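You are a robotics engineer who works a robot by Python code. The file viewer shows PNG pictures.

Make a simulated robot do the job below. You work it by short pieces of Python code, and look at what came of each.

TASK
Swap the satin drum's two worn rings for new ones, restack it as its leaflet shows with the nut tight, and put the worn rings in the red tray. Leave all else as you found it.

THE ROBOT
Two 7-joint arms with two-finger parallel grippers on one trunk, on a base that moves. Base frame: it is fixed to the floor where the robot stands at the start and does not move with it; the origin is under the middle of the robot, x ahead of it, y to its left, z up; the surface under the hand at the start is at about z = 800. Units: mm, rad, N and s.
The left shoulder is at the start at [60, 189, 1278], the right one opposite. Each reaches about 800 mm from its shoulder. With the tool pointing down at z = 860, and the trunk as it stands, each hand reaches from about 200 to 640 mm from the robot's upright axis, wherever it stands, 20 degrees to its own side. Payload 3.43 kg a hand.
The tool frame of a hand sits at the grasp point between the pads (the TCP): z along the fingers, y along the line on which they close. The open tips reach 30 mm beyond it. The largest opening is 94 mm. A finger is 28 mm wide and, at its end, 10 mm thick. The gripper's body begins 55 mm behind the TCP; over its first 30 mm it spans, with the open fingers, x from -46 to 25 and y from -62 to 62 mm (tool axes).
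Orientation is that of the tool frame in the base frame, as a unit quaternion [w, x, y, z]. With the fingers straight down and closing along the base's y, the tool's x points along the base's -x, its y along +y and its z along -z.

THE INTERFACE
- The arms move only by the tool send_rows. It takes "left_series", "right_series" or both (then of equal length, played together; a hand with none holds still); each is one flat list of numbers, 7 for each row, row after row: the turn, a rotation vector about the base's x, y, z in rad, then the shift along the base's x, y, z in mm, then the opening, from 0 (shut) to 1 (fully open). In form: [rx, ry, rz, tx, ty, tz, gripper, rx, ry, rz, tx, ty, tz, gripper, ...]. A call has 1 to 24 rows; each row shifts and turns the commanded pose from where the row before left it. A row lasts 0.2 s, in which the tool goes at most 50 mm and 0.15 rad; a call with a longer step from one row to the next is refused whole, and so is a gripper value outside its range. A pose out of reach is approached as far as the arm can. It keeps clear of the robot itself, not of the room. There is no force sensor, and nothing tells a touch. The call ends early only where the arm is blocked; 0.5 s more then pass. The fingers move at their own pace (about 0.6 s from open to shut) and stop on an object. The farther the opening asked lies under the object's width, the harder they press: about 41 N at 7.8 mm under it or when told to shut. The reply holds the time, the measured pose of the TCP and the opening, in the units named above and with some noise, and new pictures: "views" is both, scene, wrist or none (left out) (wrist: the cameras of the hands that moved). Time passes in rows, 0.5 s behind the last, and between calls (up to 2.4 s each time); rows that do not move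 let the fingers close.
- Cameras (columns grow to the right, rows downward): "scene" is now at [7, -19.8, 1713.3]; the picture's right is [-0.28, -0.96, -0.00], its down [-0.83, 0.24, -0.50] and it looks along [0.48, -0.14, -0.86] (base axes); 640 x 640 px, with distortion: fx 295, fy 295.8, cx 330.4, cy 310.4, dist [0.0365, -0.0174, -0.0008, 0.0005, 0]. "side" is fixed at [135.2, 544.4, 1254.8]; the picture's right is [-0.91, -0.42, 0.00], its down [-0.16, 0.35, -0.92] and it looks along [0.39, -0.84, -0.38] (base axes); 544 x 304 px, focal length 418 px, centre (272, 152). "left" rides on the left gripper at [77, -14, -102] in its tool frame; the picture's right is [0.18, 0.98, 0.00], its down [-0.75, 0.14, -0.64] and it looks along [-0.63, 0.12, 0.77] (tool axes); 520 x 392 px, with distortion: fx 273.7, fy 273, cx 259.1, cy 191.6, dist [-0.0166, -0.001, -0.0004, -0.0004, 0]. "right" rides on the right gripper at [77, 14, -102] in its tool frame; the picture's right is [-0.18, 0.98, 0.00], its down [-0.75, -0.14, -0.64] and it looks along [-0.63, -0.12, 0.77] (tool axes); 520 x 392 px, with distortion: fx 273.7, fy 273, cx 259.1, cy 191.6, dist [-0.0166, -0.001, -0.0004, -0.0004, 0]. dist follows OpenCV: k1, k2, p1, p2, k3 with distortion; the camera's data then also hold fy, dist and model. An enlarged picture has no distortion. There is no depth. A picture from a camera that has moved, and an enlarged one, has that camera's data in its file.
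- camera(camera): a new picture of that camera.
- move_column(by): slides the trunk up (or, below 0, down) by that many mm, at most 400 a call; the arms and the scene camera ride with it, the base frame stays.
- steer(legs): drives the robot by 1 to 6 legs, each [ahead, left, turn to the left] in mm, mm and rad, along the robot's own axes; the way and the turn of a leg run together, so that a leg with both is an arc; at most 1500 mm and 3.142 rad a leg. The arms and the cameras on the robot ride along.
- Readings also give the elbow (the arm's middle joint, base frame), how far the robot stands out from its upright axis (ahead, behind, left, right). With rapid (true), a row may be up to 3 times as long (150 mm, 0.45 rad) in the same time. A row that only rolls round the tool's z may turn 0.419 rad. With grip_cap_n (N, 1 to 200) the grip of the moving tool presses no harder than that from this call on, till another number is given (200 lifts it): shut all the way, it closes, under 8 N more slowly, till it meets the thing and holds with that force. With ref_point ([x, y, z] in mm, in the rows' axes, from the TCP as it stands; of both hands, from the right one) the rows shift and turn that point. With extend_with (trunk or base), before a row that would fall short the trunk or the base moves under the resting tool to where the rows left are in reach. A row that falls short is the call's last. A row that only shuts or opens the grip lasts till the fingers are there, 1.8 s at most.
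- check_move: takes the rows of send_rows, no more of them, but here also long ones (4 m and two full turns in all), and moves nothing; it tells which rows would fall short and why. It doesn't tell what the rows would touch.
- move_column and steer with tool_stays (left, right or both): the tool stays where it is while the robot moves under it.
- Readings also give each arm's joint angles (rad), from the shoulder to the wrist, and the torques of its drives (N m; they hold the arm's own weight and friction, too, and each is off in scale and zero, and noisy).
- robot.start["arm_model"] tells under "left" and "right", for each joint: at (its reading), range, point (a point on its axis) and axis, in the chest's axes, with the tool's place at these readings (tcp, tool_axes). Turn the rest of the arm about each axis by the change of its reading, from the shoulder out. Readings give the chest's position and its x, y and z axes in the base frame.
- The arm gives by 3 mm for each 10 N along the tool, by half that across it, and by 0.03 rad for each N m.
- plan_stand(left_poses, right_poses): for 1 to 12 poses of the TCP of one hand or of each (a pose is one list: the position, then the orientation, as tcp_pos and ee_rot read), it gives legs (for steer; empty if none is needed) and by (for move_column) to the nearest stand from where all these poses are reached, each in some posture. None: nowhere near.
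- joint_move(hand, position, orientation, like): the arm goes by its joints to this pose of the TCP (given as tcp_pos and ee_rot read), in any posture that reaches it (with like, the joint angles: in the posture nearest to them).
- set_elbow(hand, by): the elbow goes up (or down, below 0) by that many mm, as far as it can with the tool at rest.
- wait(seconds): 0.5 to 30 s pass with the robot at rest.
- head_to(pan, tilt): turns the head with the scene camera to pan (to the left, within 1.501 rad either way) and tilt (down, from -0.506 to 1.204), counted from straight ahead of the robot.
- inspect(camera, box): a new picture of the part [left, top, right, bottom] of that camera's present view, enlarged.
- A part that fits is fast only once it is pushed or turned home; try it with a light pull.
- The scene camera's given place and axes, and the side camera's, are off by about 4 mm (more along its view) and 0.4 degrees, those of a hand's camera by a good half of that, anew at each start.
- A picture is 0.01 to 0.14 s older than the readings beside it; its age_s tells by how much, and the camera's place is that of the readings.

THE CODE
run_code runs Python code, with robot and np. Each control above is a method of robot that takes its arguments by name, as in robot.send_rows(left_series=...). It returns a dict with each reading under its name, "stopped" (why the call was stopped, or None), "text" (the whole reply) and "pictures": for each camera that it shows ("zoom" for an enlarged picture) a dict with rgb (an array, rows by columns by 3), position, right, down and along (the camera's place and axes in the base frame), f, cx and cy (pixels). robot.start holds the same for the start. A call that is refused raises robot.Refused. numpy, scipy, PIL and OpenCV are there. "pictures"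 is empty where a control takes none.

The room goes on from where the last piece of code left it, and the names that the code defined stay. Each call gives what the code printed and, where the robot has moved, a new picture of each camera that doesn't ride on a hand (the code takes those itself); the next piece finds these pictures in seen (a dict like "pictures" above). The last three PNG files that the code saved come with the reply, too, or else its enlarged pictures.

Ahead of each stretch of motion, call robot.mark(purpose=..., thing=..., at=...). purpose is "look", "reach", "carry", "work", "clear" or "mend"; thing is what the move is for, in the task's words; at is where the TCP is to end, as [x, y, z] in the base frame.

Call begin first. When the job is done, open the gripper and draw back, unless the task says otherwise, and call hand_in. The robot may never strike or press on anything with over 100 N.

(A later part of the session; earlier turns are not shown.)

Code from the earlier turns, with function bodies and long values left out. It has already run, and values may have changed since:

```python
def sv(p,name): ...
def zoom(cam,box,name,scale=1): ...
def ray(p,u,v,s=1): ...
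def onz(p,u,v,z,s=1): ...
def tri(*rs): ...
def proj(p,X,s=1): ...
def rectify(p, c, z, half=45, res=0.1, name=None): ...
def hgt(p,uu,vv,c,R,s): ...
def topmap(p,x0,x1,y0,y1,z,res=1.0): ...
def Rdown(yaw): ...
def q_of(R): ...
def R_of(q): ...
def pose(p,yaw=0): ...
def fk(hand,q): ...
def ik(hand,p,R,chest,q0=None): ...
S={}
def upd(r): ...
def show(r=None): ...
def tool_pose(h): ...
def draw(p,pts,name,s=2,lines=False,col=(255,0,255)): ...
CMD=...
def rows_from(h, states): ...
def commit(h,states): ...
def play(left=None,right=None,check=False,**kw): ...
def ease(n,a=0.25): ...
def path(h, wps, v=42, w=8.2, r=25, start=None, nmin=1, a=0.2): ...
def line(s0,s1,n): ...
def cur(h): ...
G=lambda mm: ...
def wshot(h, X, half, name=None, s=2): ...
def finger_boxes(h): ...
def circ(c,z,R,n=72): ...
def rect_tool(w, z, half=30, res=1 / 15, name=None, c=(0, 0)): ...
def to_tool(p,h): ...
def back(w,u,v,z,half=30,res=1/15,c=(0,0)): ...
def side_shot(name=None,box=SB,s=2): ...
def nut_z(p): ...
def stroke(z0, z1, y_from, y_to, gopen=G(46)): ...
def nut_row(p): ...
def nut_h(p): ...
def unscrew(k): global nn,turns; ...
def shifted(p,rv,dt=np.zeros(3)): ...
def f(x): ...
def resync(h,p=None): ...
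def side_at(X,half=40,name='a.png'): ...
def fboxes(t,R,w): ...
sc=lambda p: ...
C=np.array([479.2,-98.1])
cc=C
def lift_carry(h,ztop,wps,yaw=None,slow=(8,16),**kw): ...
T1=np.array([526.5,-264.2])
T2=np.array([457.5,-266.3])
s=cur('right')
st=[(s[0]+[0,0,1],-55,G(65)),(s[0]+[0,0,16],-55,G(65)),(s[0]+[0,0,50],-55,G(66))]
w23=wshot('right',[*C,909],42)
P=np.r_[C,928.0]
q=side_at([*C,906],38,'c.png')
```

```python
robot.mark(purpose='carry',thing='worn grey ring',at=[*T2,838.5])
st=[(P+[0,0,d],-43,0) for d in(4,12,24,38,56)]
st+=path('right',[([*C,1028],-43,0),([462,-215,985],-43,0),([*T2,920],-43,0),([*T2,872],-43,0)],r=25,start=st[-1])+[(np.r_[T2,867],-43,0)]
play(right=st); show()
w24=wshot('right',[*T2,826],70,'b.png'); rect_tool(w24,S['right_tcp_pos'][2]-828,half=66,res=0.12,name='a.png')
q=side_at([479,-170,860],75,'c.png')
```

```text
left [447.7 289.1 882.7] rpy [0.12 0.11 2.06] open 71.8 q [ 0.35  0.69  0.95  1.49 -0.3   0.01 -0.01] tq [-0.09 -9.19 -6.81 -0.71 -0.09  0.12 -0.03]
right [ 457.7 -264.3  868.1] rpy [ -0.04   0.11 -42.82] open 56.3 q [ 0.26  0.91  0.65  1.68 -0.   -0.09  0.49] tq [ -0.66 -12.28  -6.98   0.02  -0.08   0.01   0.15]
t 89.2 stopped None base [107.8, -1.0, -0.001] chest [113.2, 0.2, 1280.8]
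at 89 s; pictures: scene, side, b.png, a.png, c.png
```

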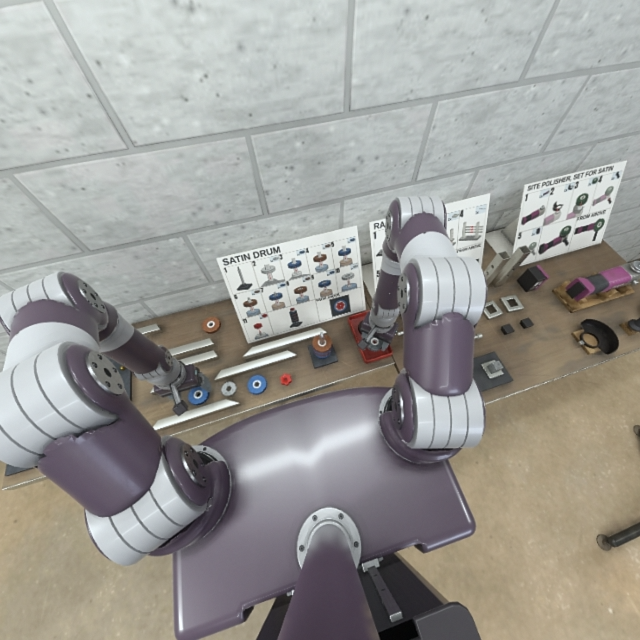

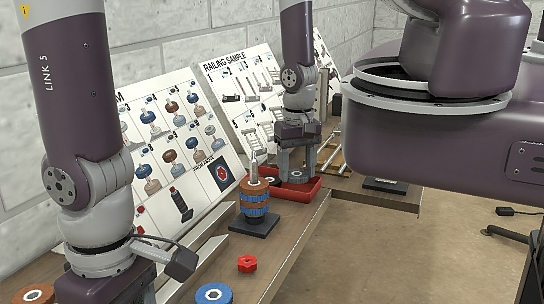

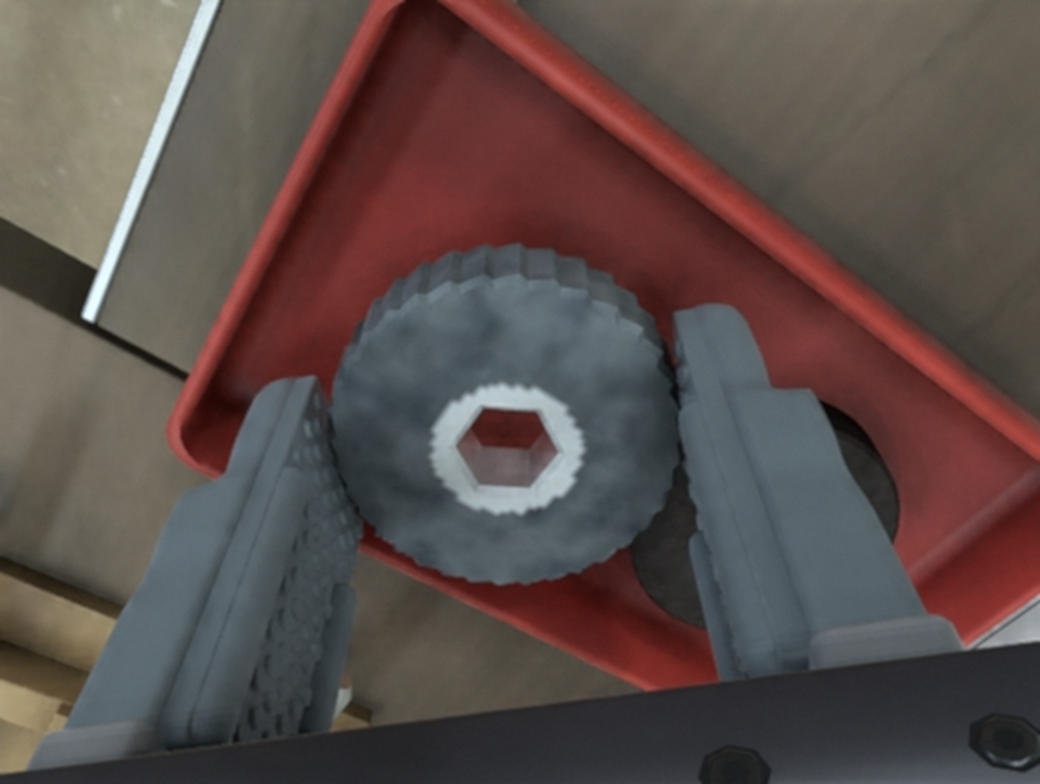

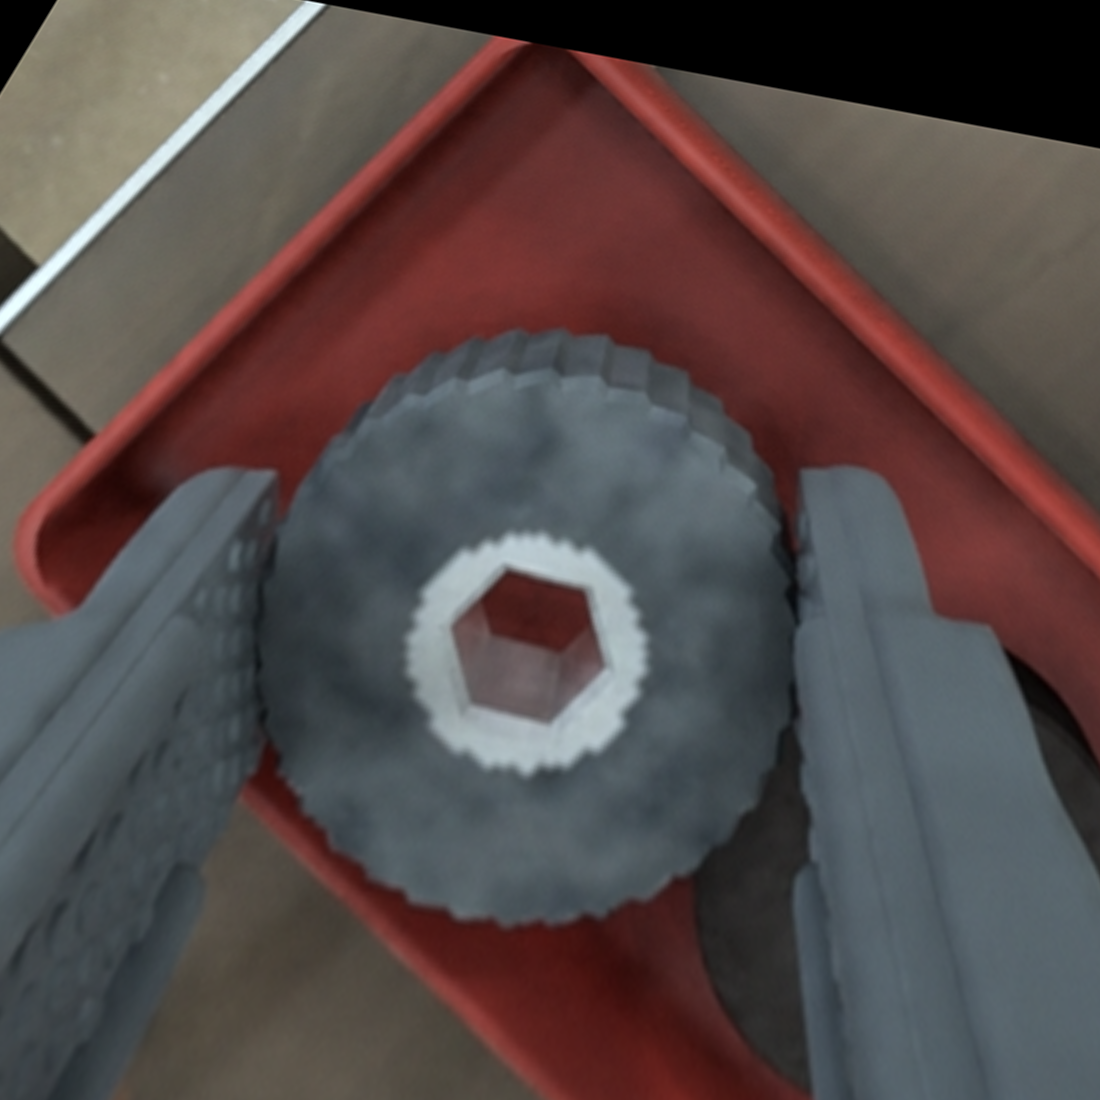

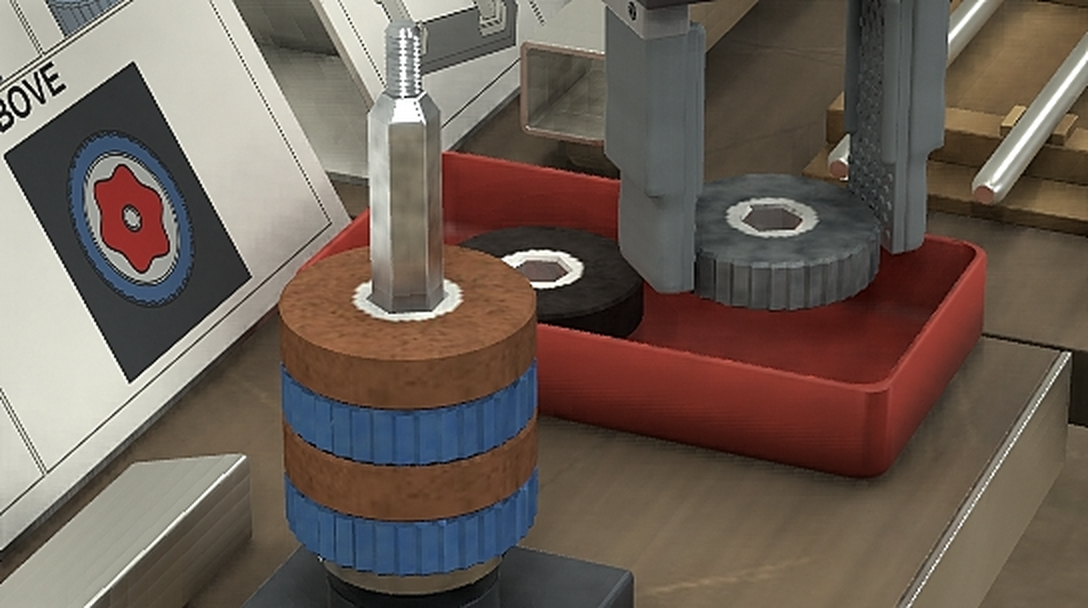

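```python
T2b=T2+[0.7,-0.4]
robot.mark(purpose='carry',thing='worn grey ring',at=[*T2b,838.5])
play(right=[(np.r_[T2b,z],-43,0) for z in(856,843,837.8)]); show()
w25=wshot('right',[*T2,820],70,'b.png')
robot.mark(purpose='clear',thing='worn grey ring',at=[440,-320,1060])
s=cur('right'); st=[(s[0]+[0,0,1],-43,G(63.5)),(s[0]+[0,0,16],-43,G(63.5))]
st+=path('right',[([*T2b,930],-43,G(64)),([440,-320,1060],-15,G(80))],start=st[-1],r=30)
play(right=st); show()
q=side_at([479,-170,860],75,'c.png')
zoom('scene',[295,300,400,375],'a.png',1.5)
```

```text
left [447.7 289.2 882.8] rpy [0.12 0.11 2.06] open 71.8 q [ 0.35  0.69  0.95  1.49 -0.3   0.01 -0.01] tq [-0.14 -9.19 -6.93 -0.78 -0.1   0.11 -0.02]
right [ 458.  -265.1  839.5] rpy [ -0.04   0.11 -42.82] open 56.3 q [ 0.26  1.    0.65  1.59 -0.   -0.11  0.49] tq [ -0.12 -13.11  -6.16   0.47  -0.05  -0.13   0.15]
t 90.1 stopped None base [107.8, -1.0, -0.001] chest [113.2, 0.2, 1280.8]
left [447.6 289.2 882.9] rpy [0.12 0.11 2.06] open 71.8 q [ 0.35  0.69  0.95  1.49 -0.3   0.01 -0.01] tq [-0.06 -8.81 -6.93 -0.4  -0.06  0.11 -0.04]
right [ 441.1 -318.4 1059.5] rpy [  0.     0.   -14.82] open 80.2 q [ 0.45  0.34  0.46  2.06  0.    0.28 -0.19] tq [-0.45 -9.22 -7.87 -1.89 -0.06  0.06  0.17]
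t 92.9 stopped None base [107.8, -1.0, -0.001] chest [111.8, -0.4, 1279.9]
at 93 s; pictures: scene, side, b.png, c.png, a.png
```

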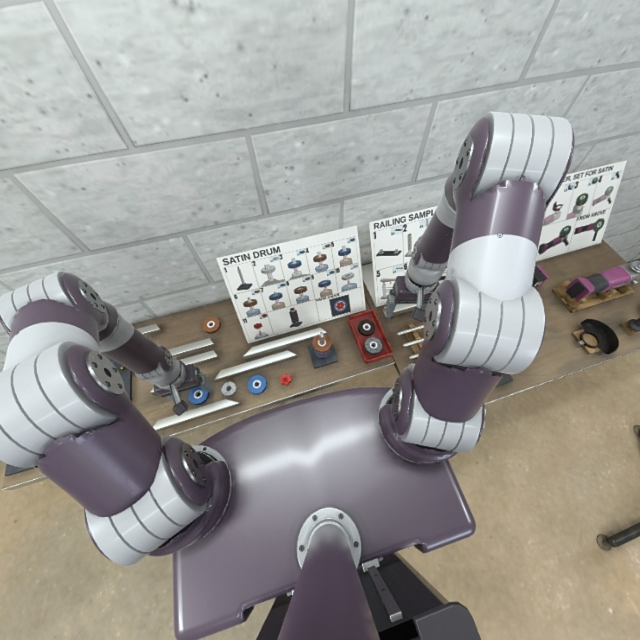

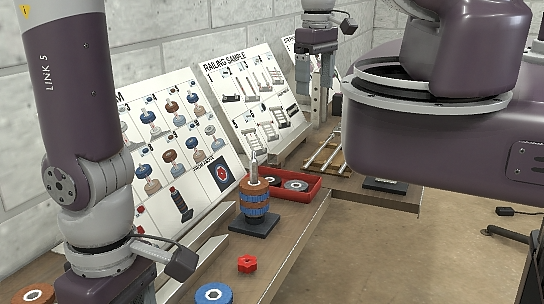

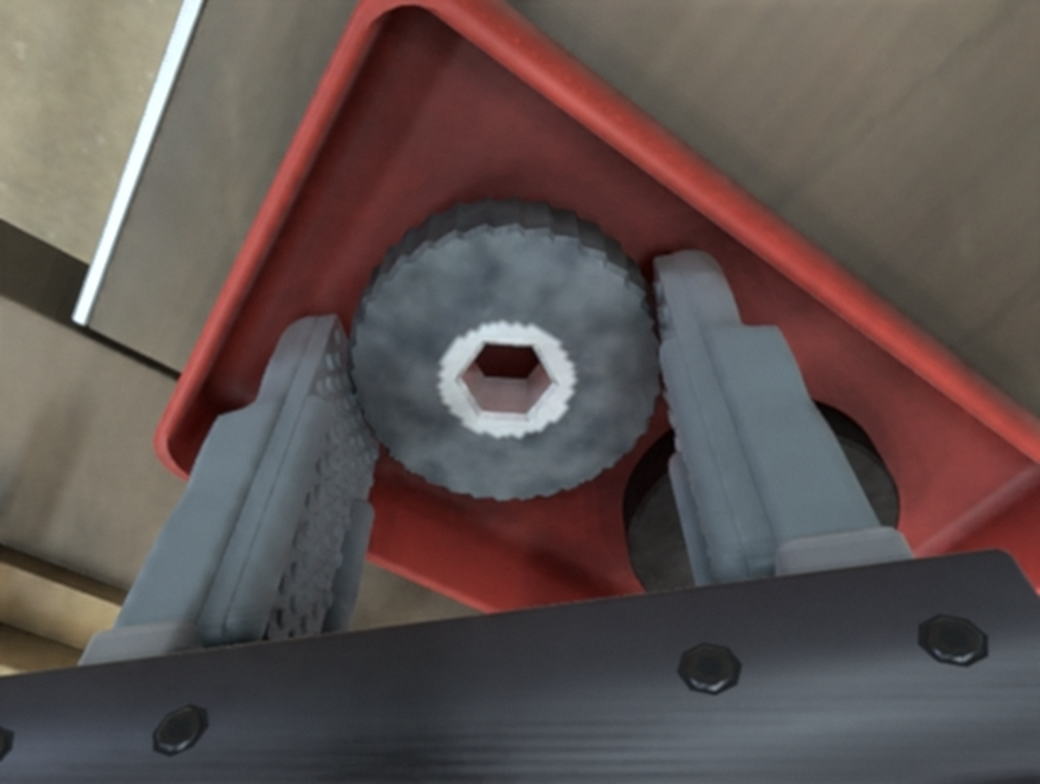

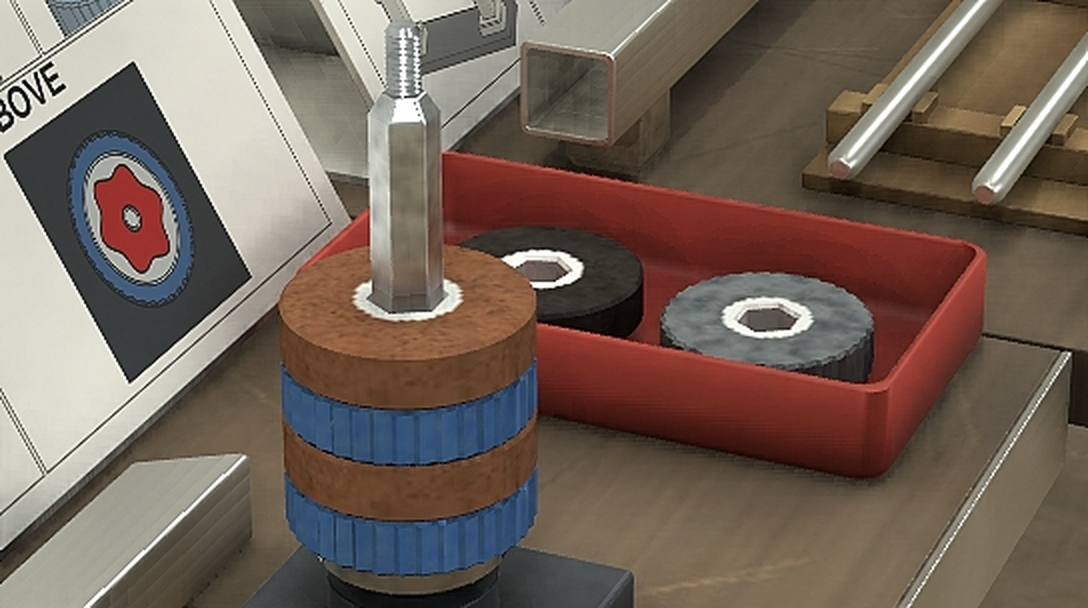

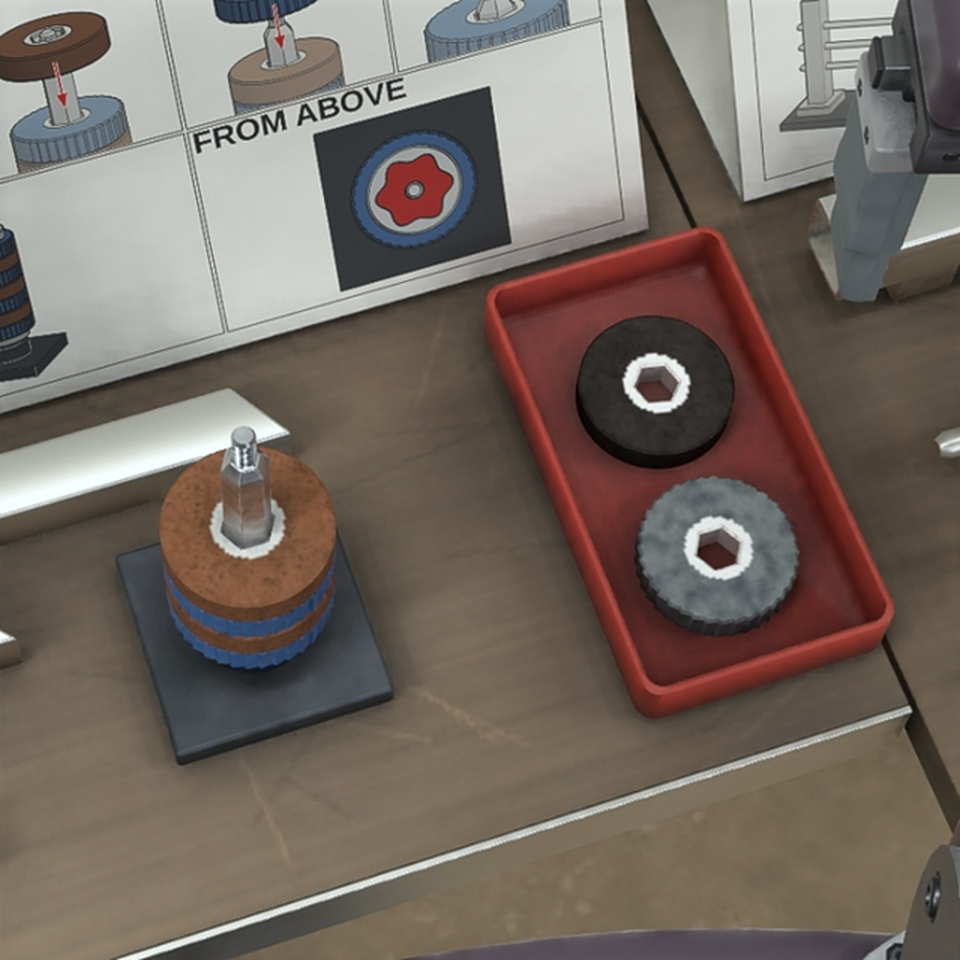

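```python
zoom('scene',[215,222,370,350],'a.png',1.7)
zoom('side',[125,150,185,205],'b.png',2)
zoom('side',[225,170,285,235],'c.png',2)
```

```text
at 93 s; pictures: a.png, b.png, c.png
```

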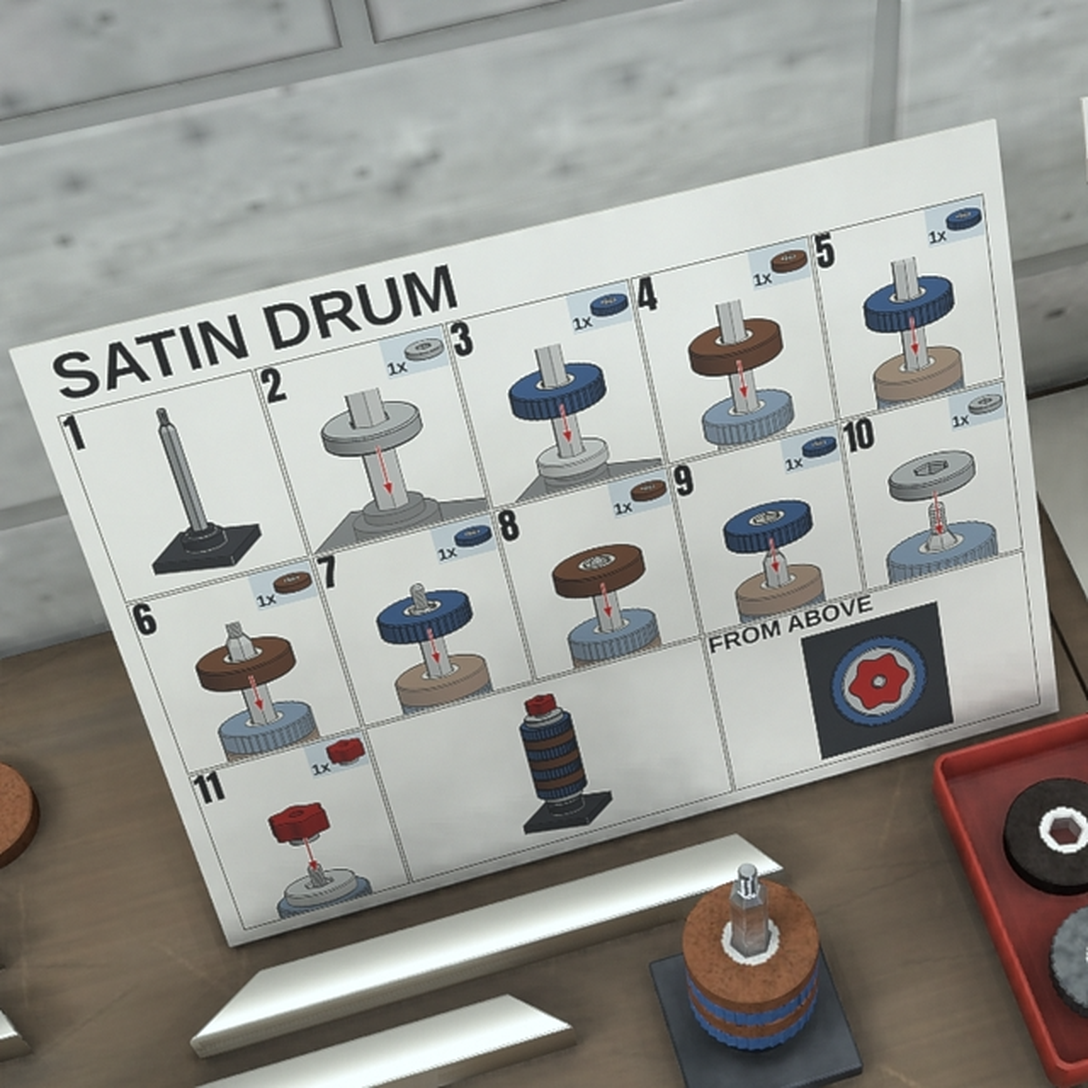

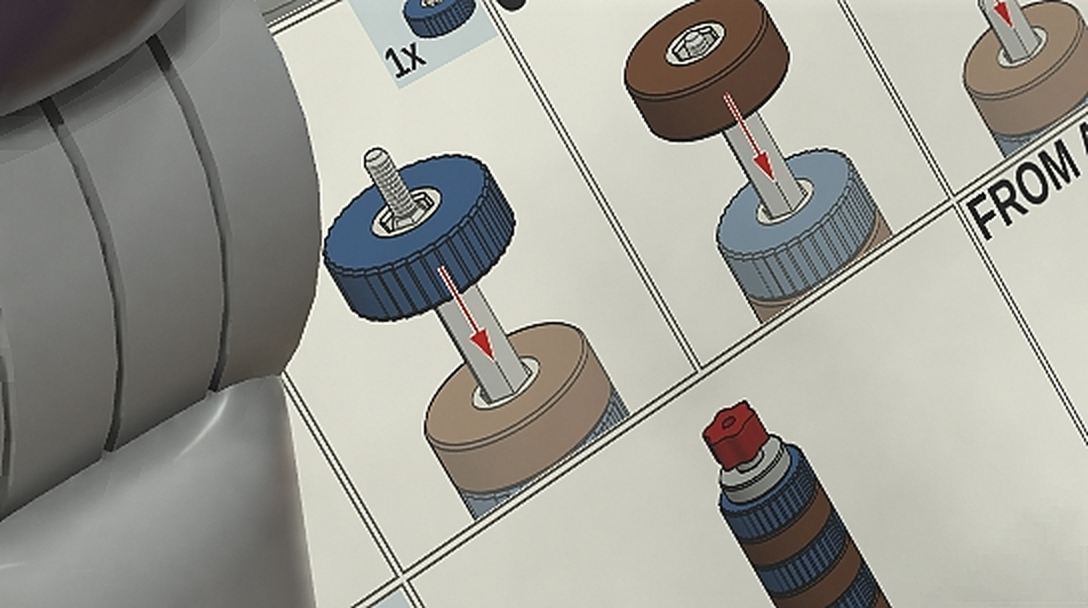

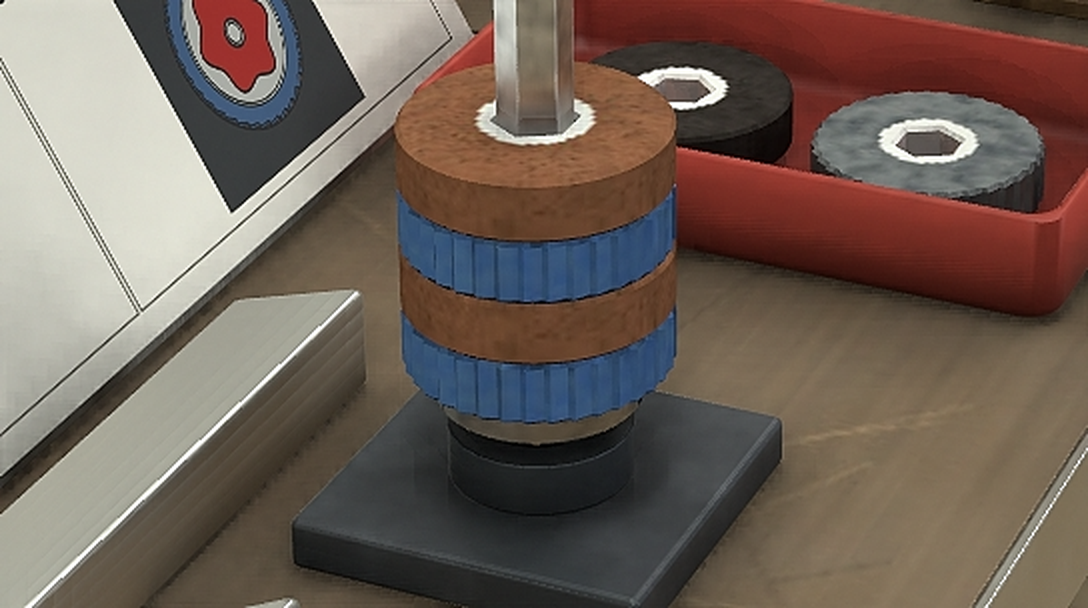

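```python
resync('left',[449.3,290.3,883.5])
NB=np.array([435,121.5])
robot.mark(purpose='reach',thing='new blue ring',at=[*NB,856])
play(path('left',[([*NB,890],3.5,G(72)),([*NB,856],3.5,G(72))],r=25)); show()
w26=wshot('left',[*NB,814],42); rect_tool(w26,41.5,half=34,name='a.png')
```

```text
left [434.1 125.1 854.7] rpy [0.   0.11 3.78] open 71.8 q [-0.24  0.65  1.18  1.32  0.01 -0.02  0.29] tq [-0.24 -8.19 -6.23 -0.86 -0.07  0.16 -0.07]
right [ 440.9 -319.  1059.3] rpy [  0.     0.   -14.82] open 80.2 q [ 0.45  0.35  0.44  2.07 -0.    0.28 -0.19] tq [-0.43 -9.34 -7.74 -1.94  0.01  0.03  0.14]
t 94.7 stopped None base [107.8, -1.0, -0.001] chest [112.2, -1.9, 1279.9]
at 95 s; pictures: scene, side, a.png
```

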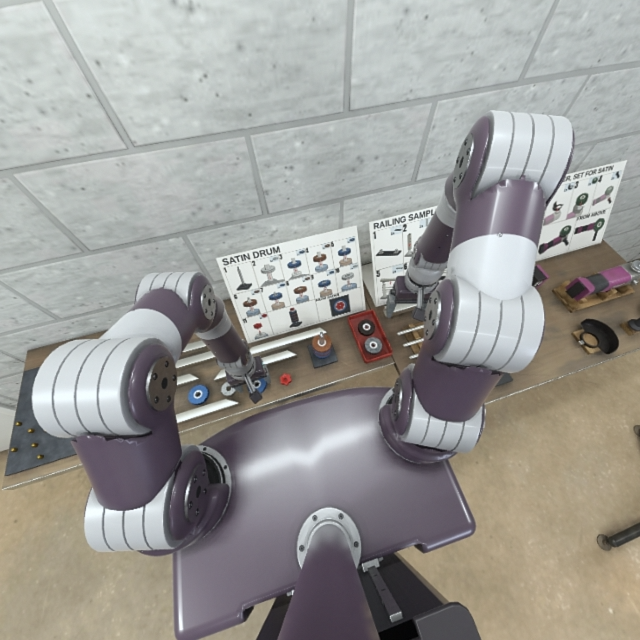

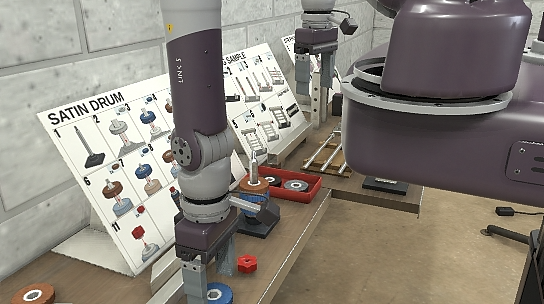

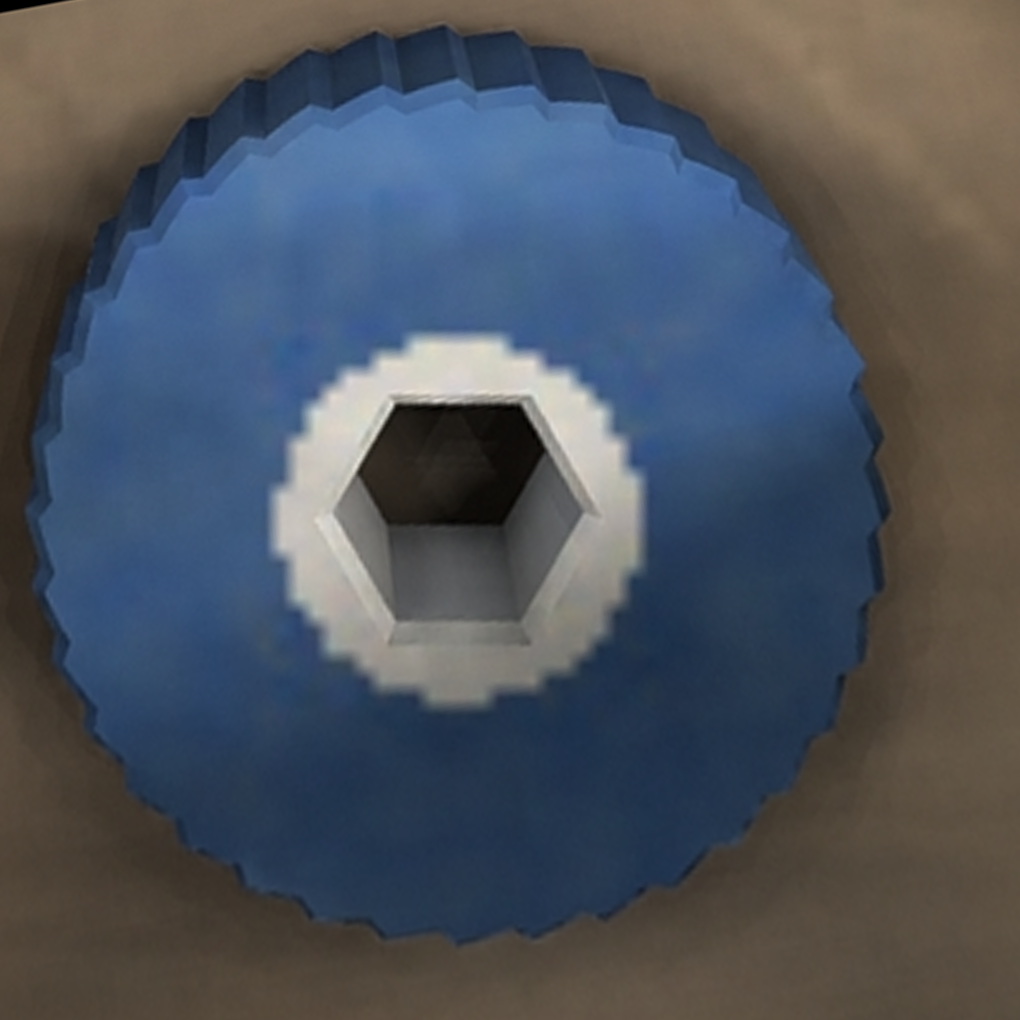

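```python
resync('left',[434.4,124.0,855.0])
robot.mark(purpose='reach',thing='new blue ring',at=[*NB,833])
P=np.r_[NB,833.0]
play([(P+[0,0,10],3.5,G(70)),(P,3.5,G(68)),(P,3.5,G(68)),(P,3.5,0)]); show()
w27=wshot('left',[*NB,814],42); rect_tool(w27,18.4,half=34,name='a.png')
```

```text
left [436.2 122.2 834.7] rpy [ 0.11 -0.12  3.78] open 56.5 q [-0.25  0.77  1.12  1.29  0.02 -0.05  0.29] tq [ 0.   -8.96 -6.08 -0.15 -0.12  0.13  0.04]
right [ 441.3 -319.  1059.2] rpy [  0.     0.   -14.82] open 80.2 q [ 0.45  0.35  0.44  2.07  0.    0.28 -0.19] tq [-0.28 -9.76 -7.69 -1.68 -0.01 -0.03  0.13]
t 96.5 stopped None base [107.8, -1.0, -0.001] chest [111.8, 0.0, 1281.2]
at 97 s; pictures: scene, side, a.png
```

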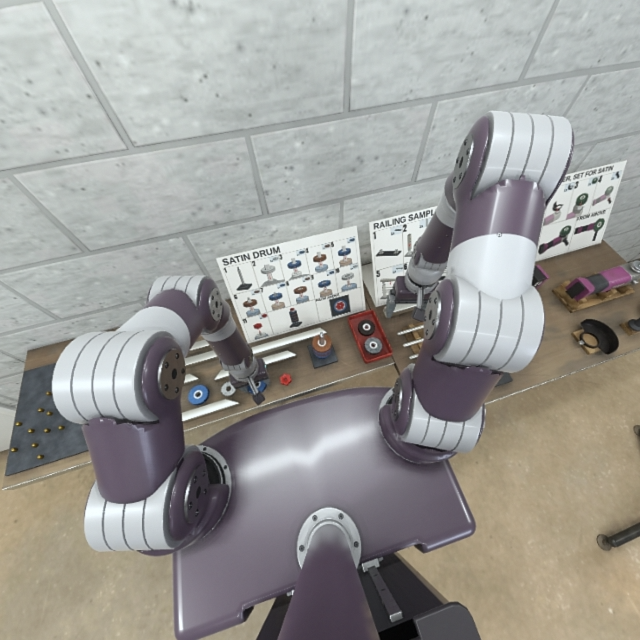

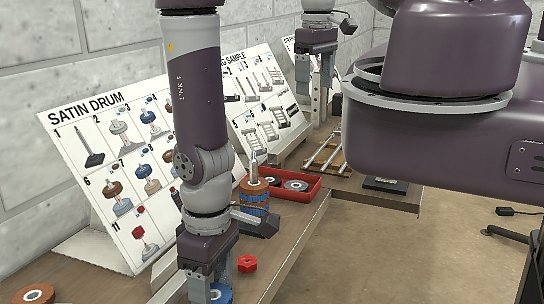

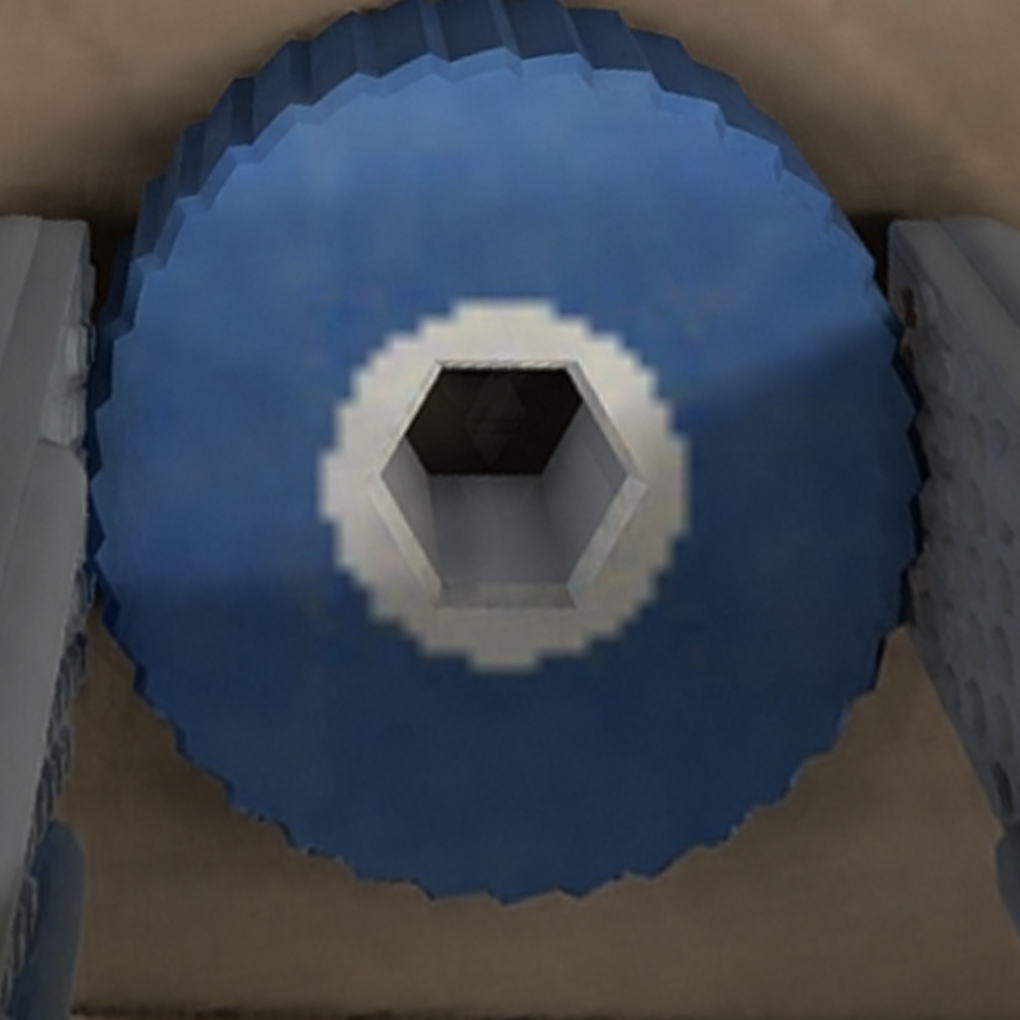

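```python
resync('left',[435.6,121.8,834.0])
AX=np.array([479.3,-98.1])
A=AX+[0.65,0.3]
robot.mark(purpose='carry',thing='new blue ring',at=[*A,929])
st=lift_carry('left',900,[([455,30,1015],2,0),([*A,1022],2,0),([*A,1003],2,0)],slow=(12,),r=30)
st+=[(np.r_[A,1000],2,0)]
play(st); show()
q=side_at([*AX,962],35,'c.png')
w28=wshot('left',[*AX,960],60,'b.png'); rect_tool(w28,S['left_tcp_pos'][2]-894.8,half=45,res=0.1,name='a.png')
```

```text
left [ 481.   -97.9 1000.4] rpy [0.23 0.22 2.06] open 56.5 q [-0.75  0.55  0.84  1.18 -0.    0.58  0.78] tq [ -0.01 -10.84 -10.15  -3.7    0.     0.07  -0.08]
right [ 441.  -319.3 1058.8] rpy [  0.     0.   -14.82] open 80.2 q [ 0.45  0.36  0.45  2.07 -0.    0.27 -0.19] tq [ 0.13 -9.25 -7.71 -1.93  0.06  0.04  0.08]
t 99.3 stopped None base [107.8, -1.0, -0.001] chest [111.6, -1.0, 1282.4]
at 99 s; pictures: scene, side, c.png, b.png, a.png
```

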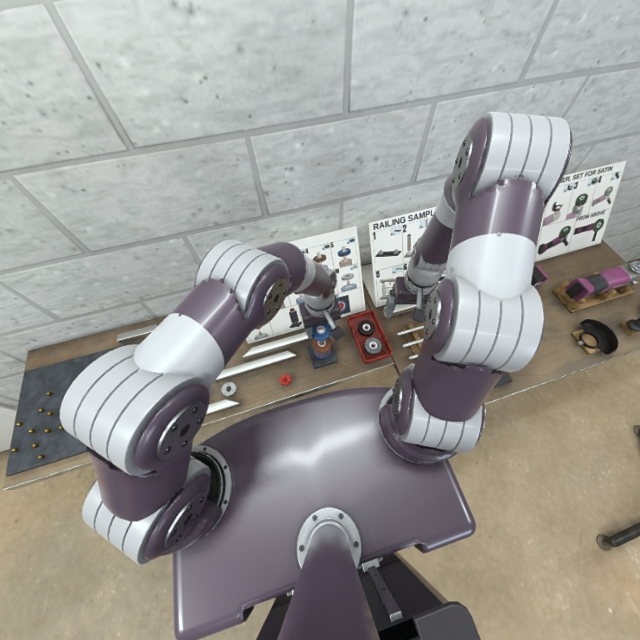

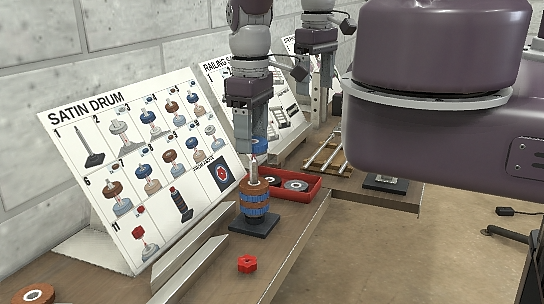

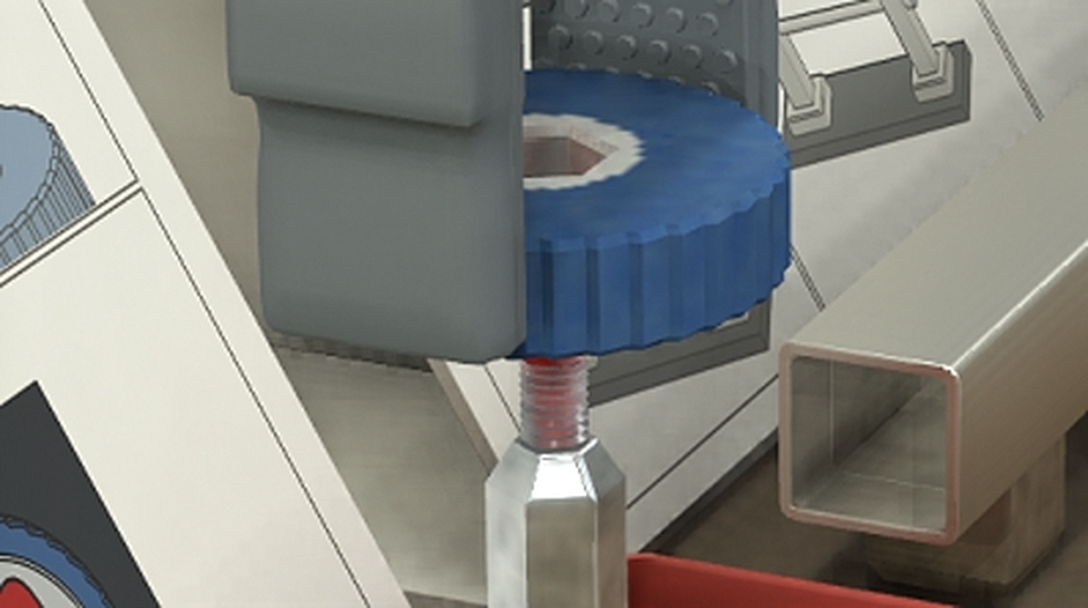

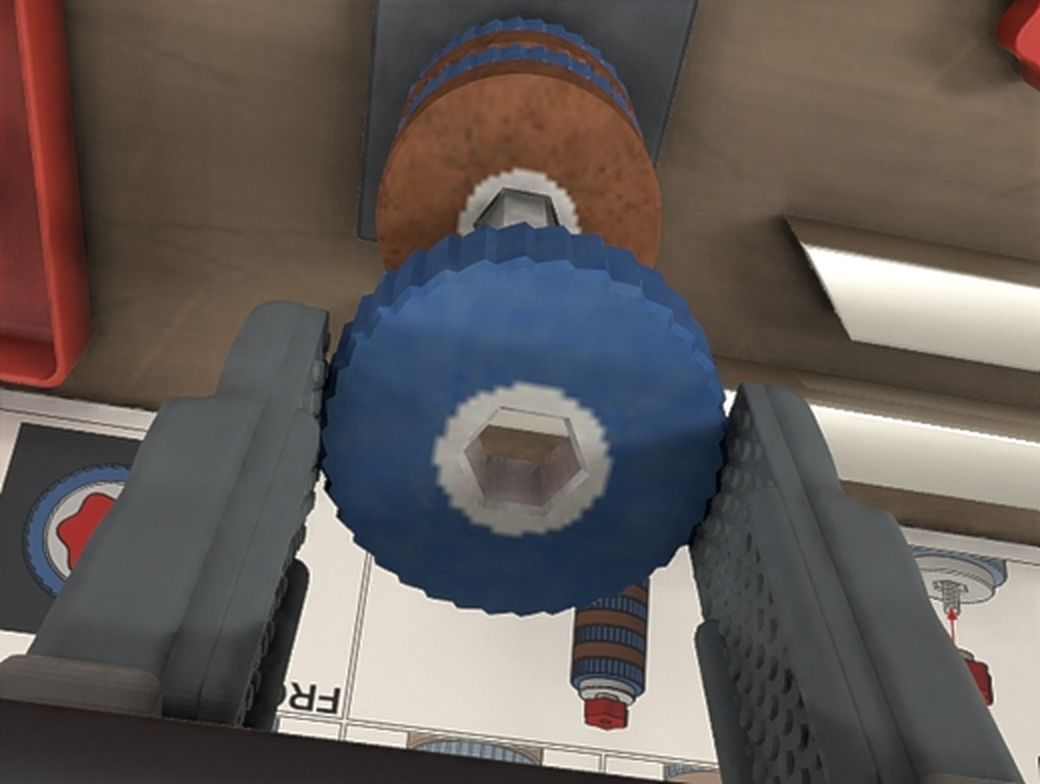

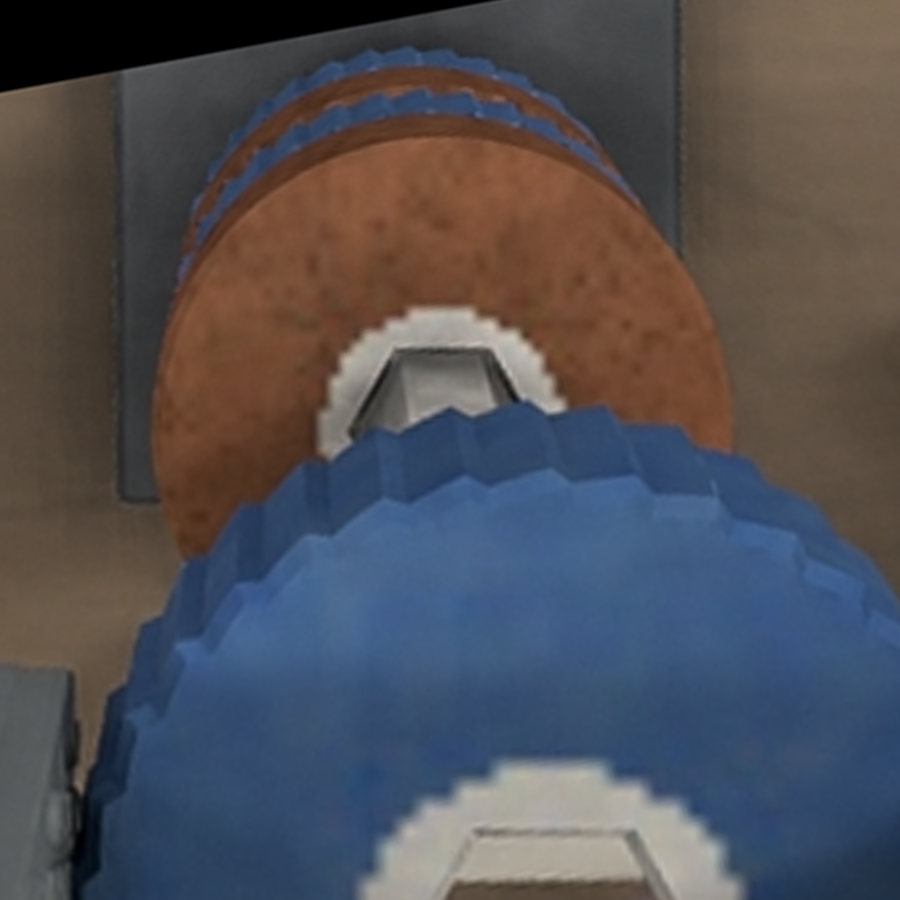

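```python
resync('left',[481.0,-97.6,1000.2])
A=np.array([479.9,-98.0])
robot.mark(purpose='carry',thing='new blue ring',at=[*A,929])
play([(np.r_[A,z],2,0) for z in(993,983,976,971,967)]); show()
q=side_at([*AX,935],40,'c.png')
w29=wshot('left',[*AX,945],42); rect_tool(w29,20.1,half=34,name='a.png')
```

```text
left [ 479.1 -100.3  966.4] rpy [0.46 0.11 2.06] open 56.5 q [-0.75  0.64  0.84  1.13 -0.01  0.53  0.79] tq [ -0.84 -10.98 -10.02  -4.17   0.08  -0.12  -0.01]
right [ 441.4 -321.7 1059.5] rpy [  0.     0.   -14.82] open 80.2 q [ 0.45  0.36  0.45  2.07 -0.    0.27 -0.19] tq [-0.05 -9.44 -7.72 -1.77  0.04 -0.03  0.09]
t 100.6 stopped None base [107.8, -0.9, -0.001] chest [111.9, -0.9, 1282.4]
at 101 s; pictures: scene, side, c.png, a.png
```

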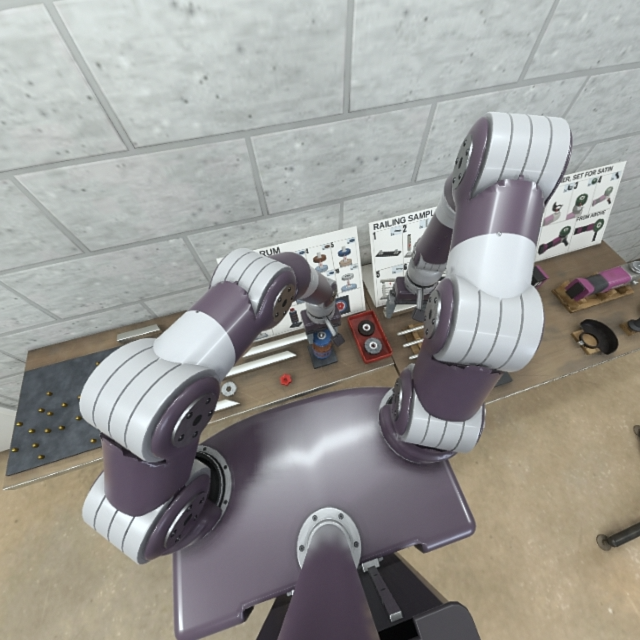

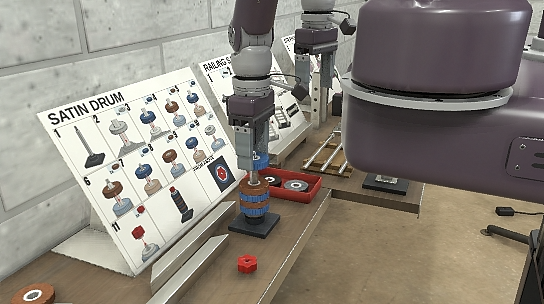

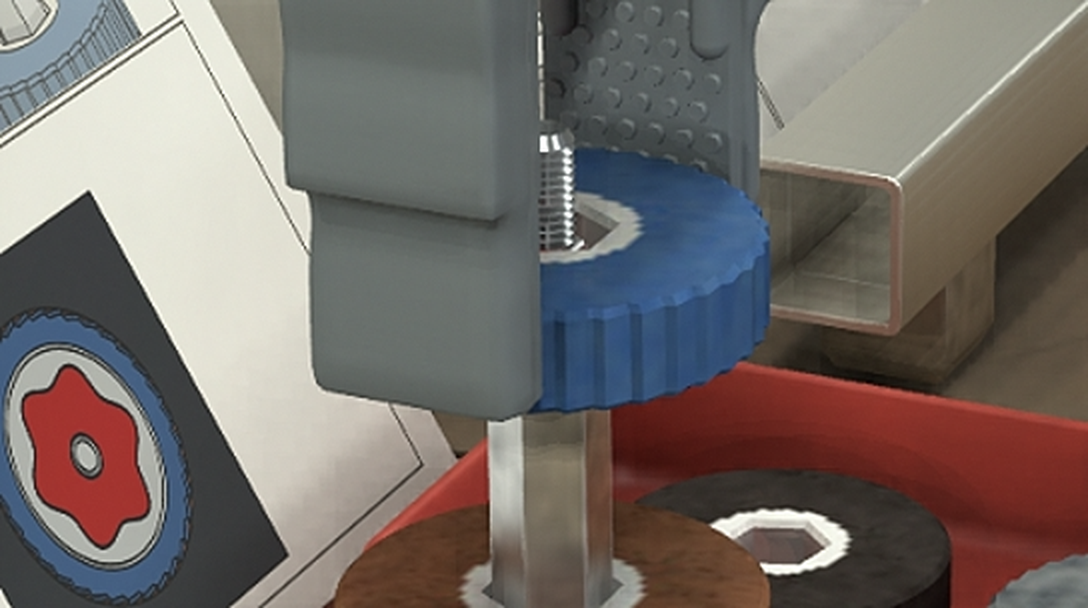

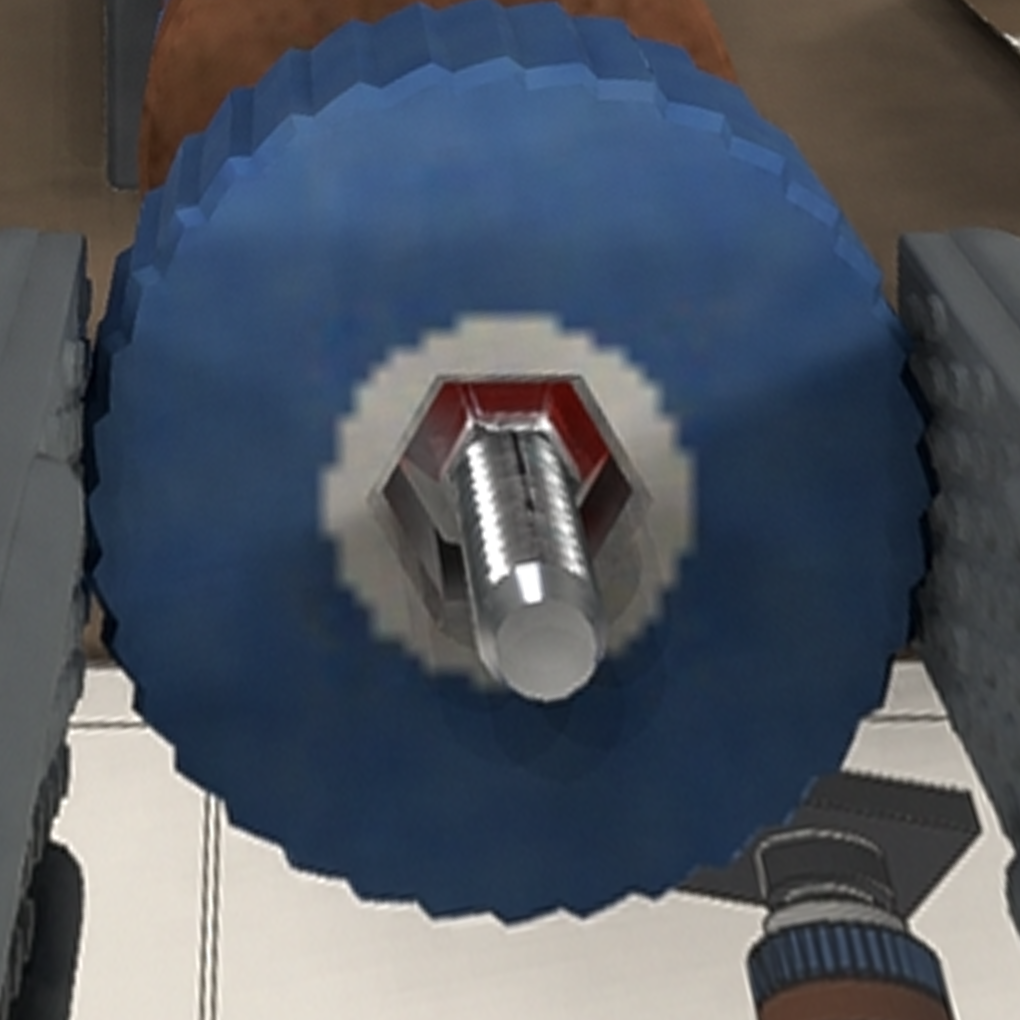

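```python
play([(np.r_[A,z],2,0) for z in(958,946,936,930,927.3)]); show()
q=side_at([*AX,900],40,'c.png')
```

```text
left [479.1 -99.2 927.7] rpy [ 0.46 -0.01  2.06] open 56.5 q [-0.75  0.76  0.84  1.06 -0.01  0.48  0.79] tq [-1.86 -9.73 -8.51 -3.42  0.39 -0.22 -0.07]
right [ 441.4 -319.5 1059.1] rpy [  0.     0.   -14.82] open 80.2 q [ 0.45  0.36  0.45  2.07  0.    0.27 -0.19] tq [-0.54 -9.19 -7.7  -1.93 -0.01  0.03  0.17]
t 101.9 stopped None base [107.8, -0.9, -0.001] chest [112.1, -0.6, 1282.6]
at 102 s; pictures: scene, side, c.png
```

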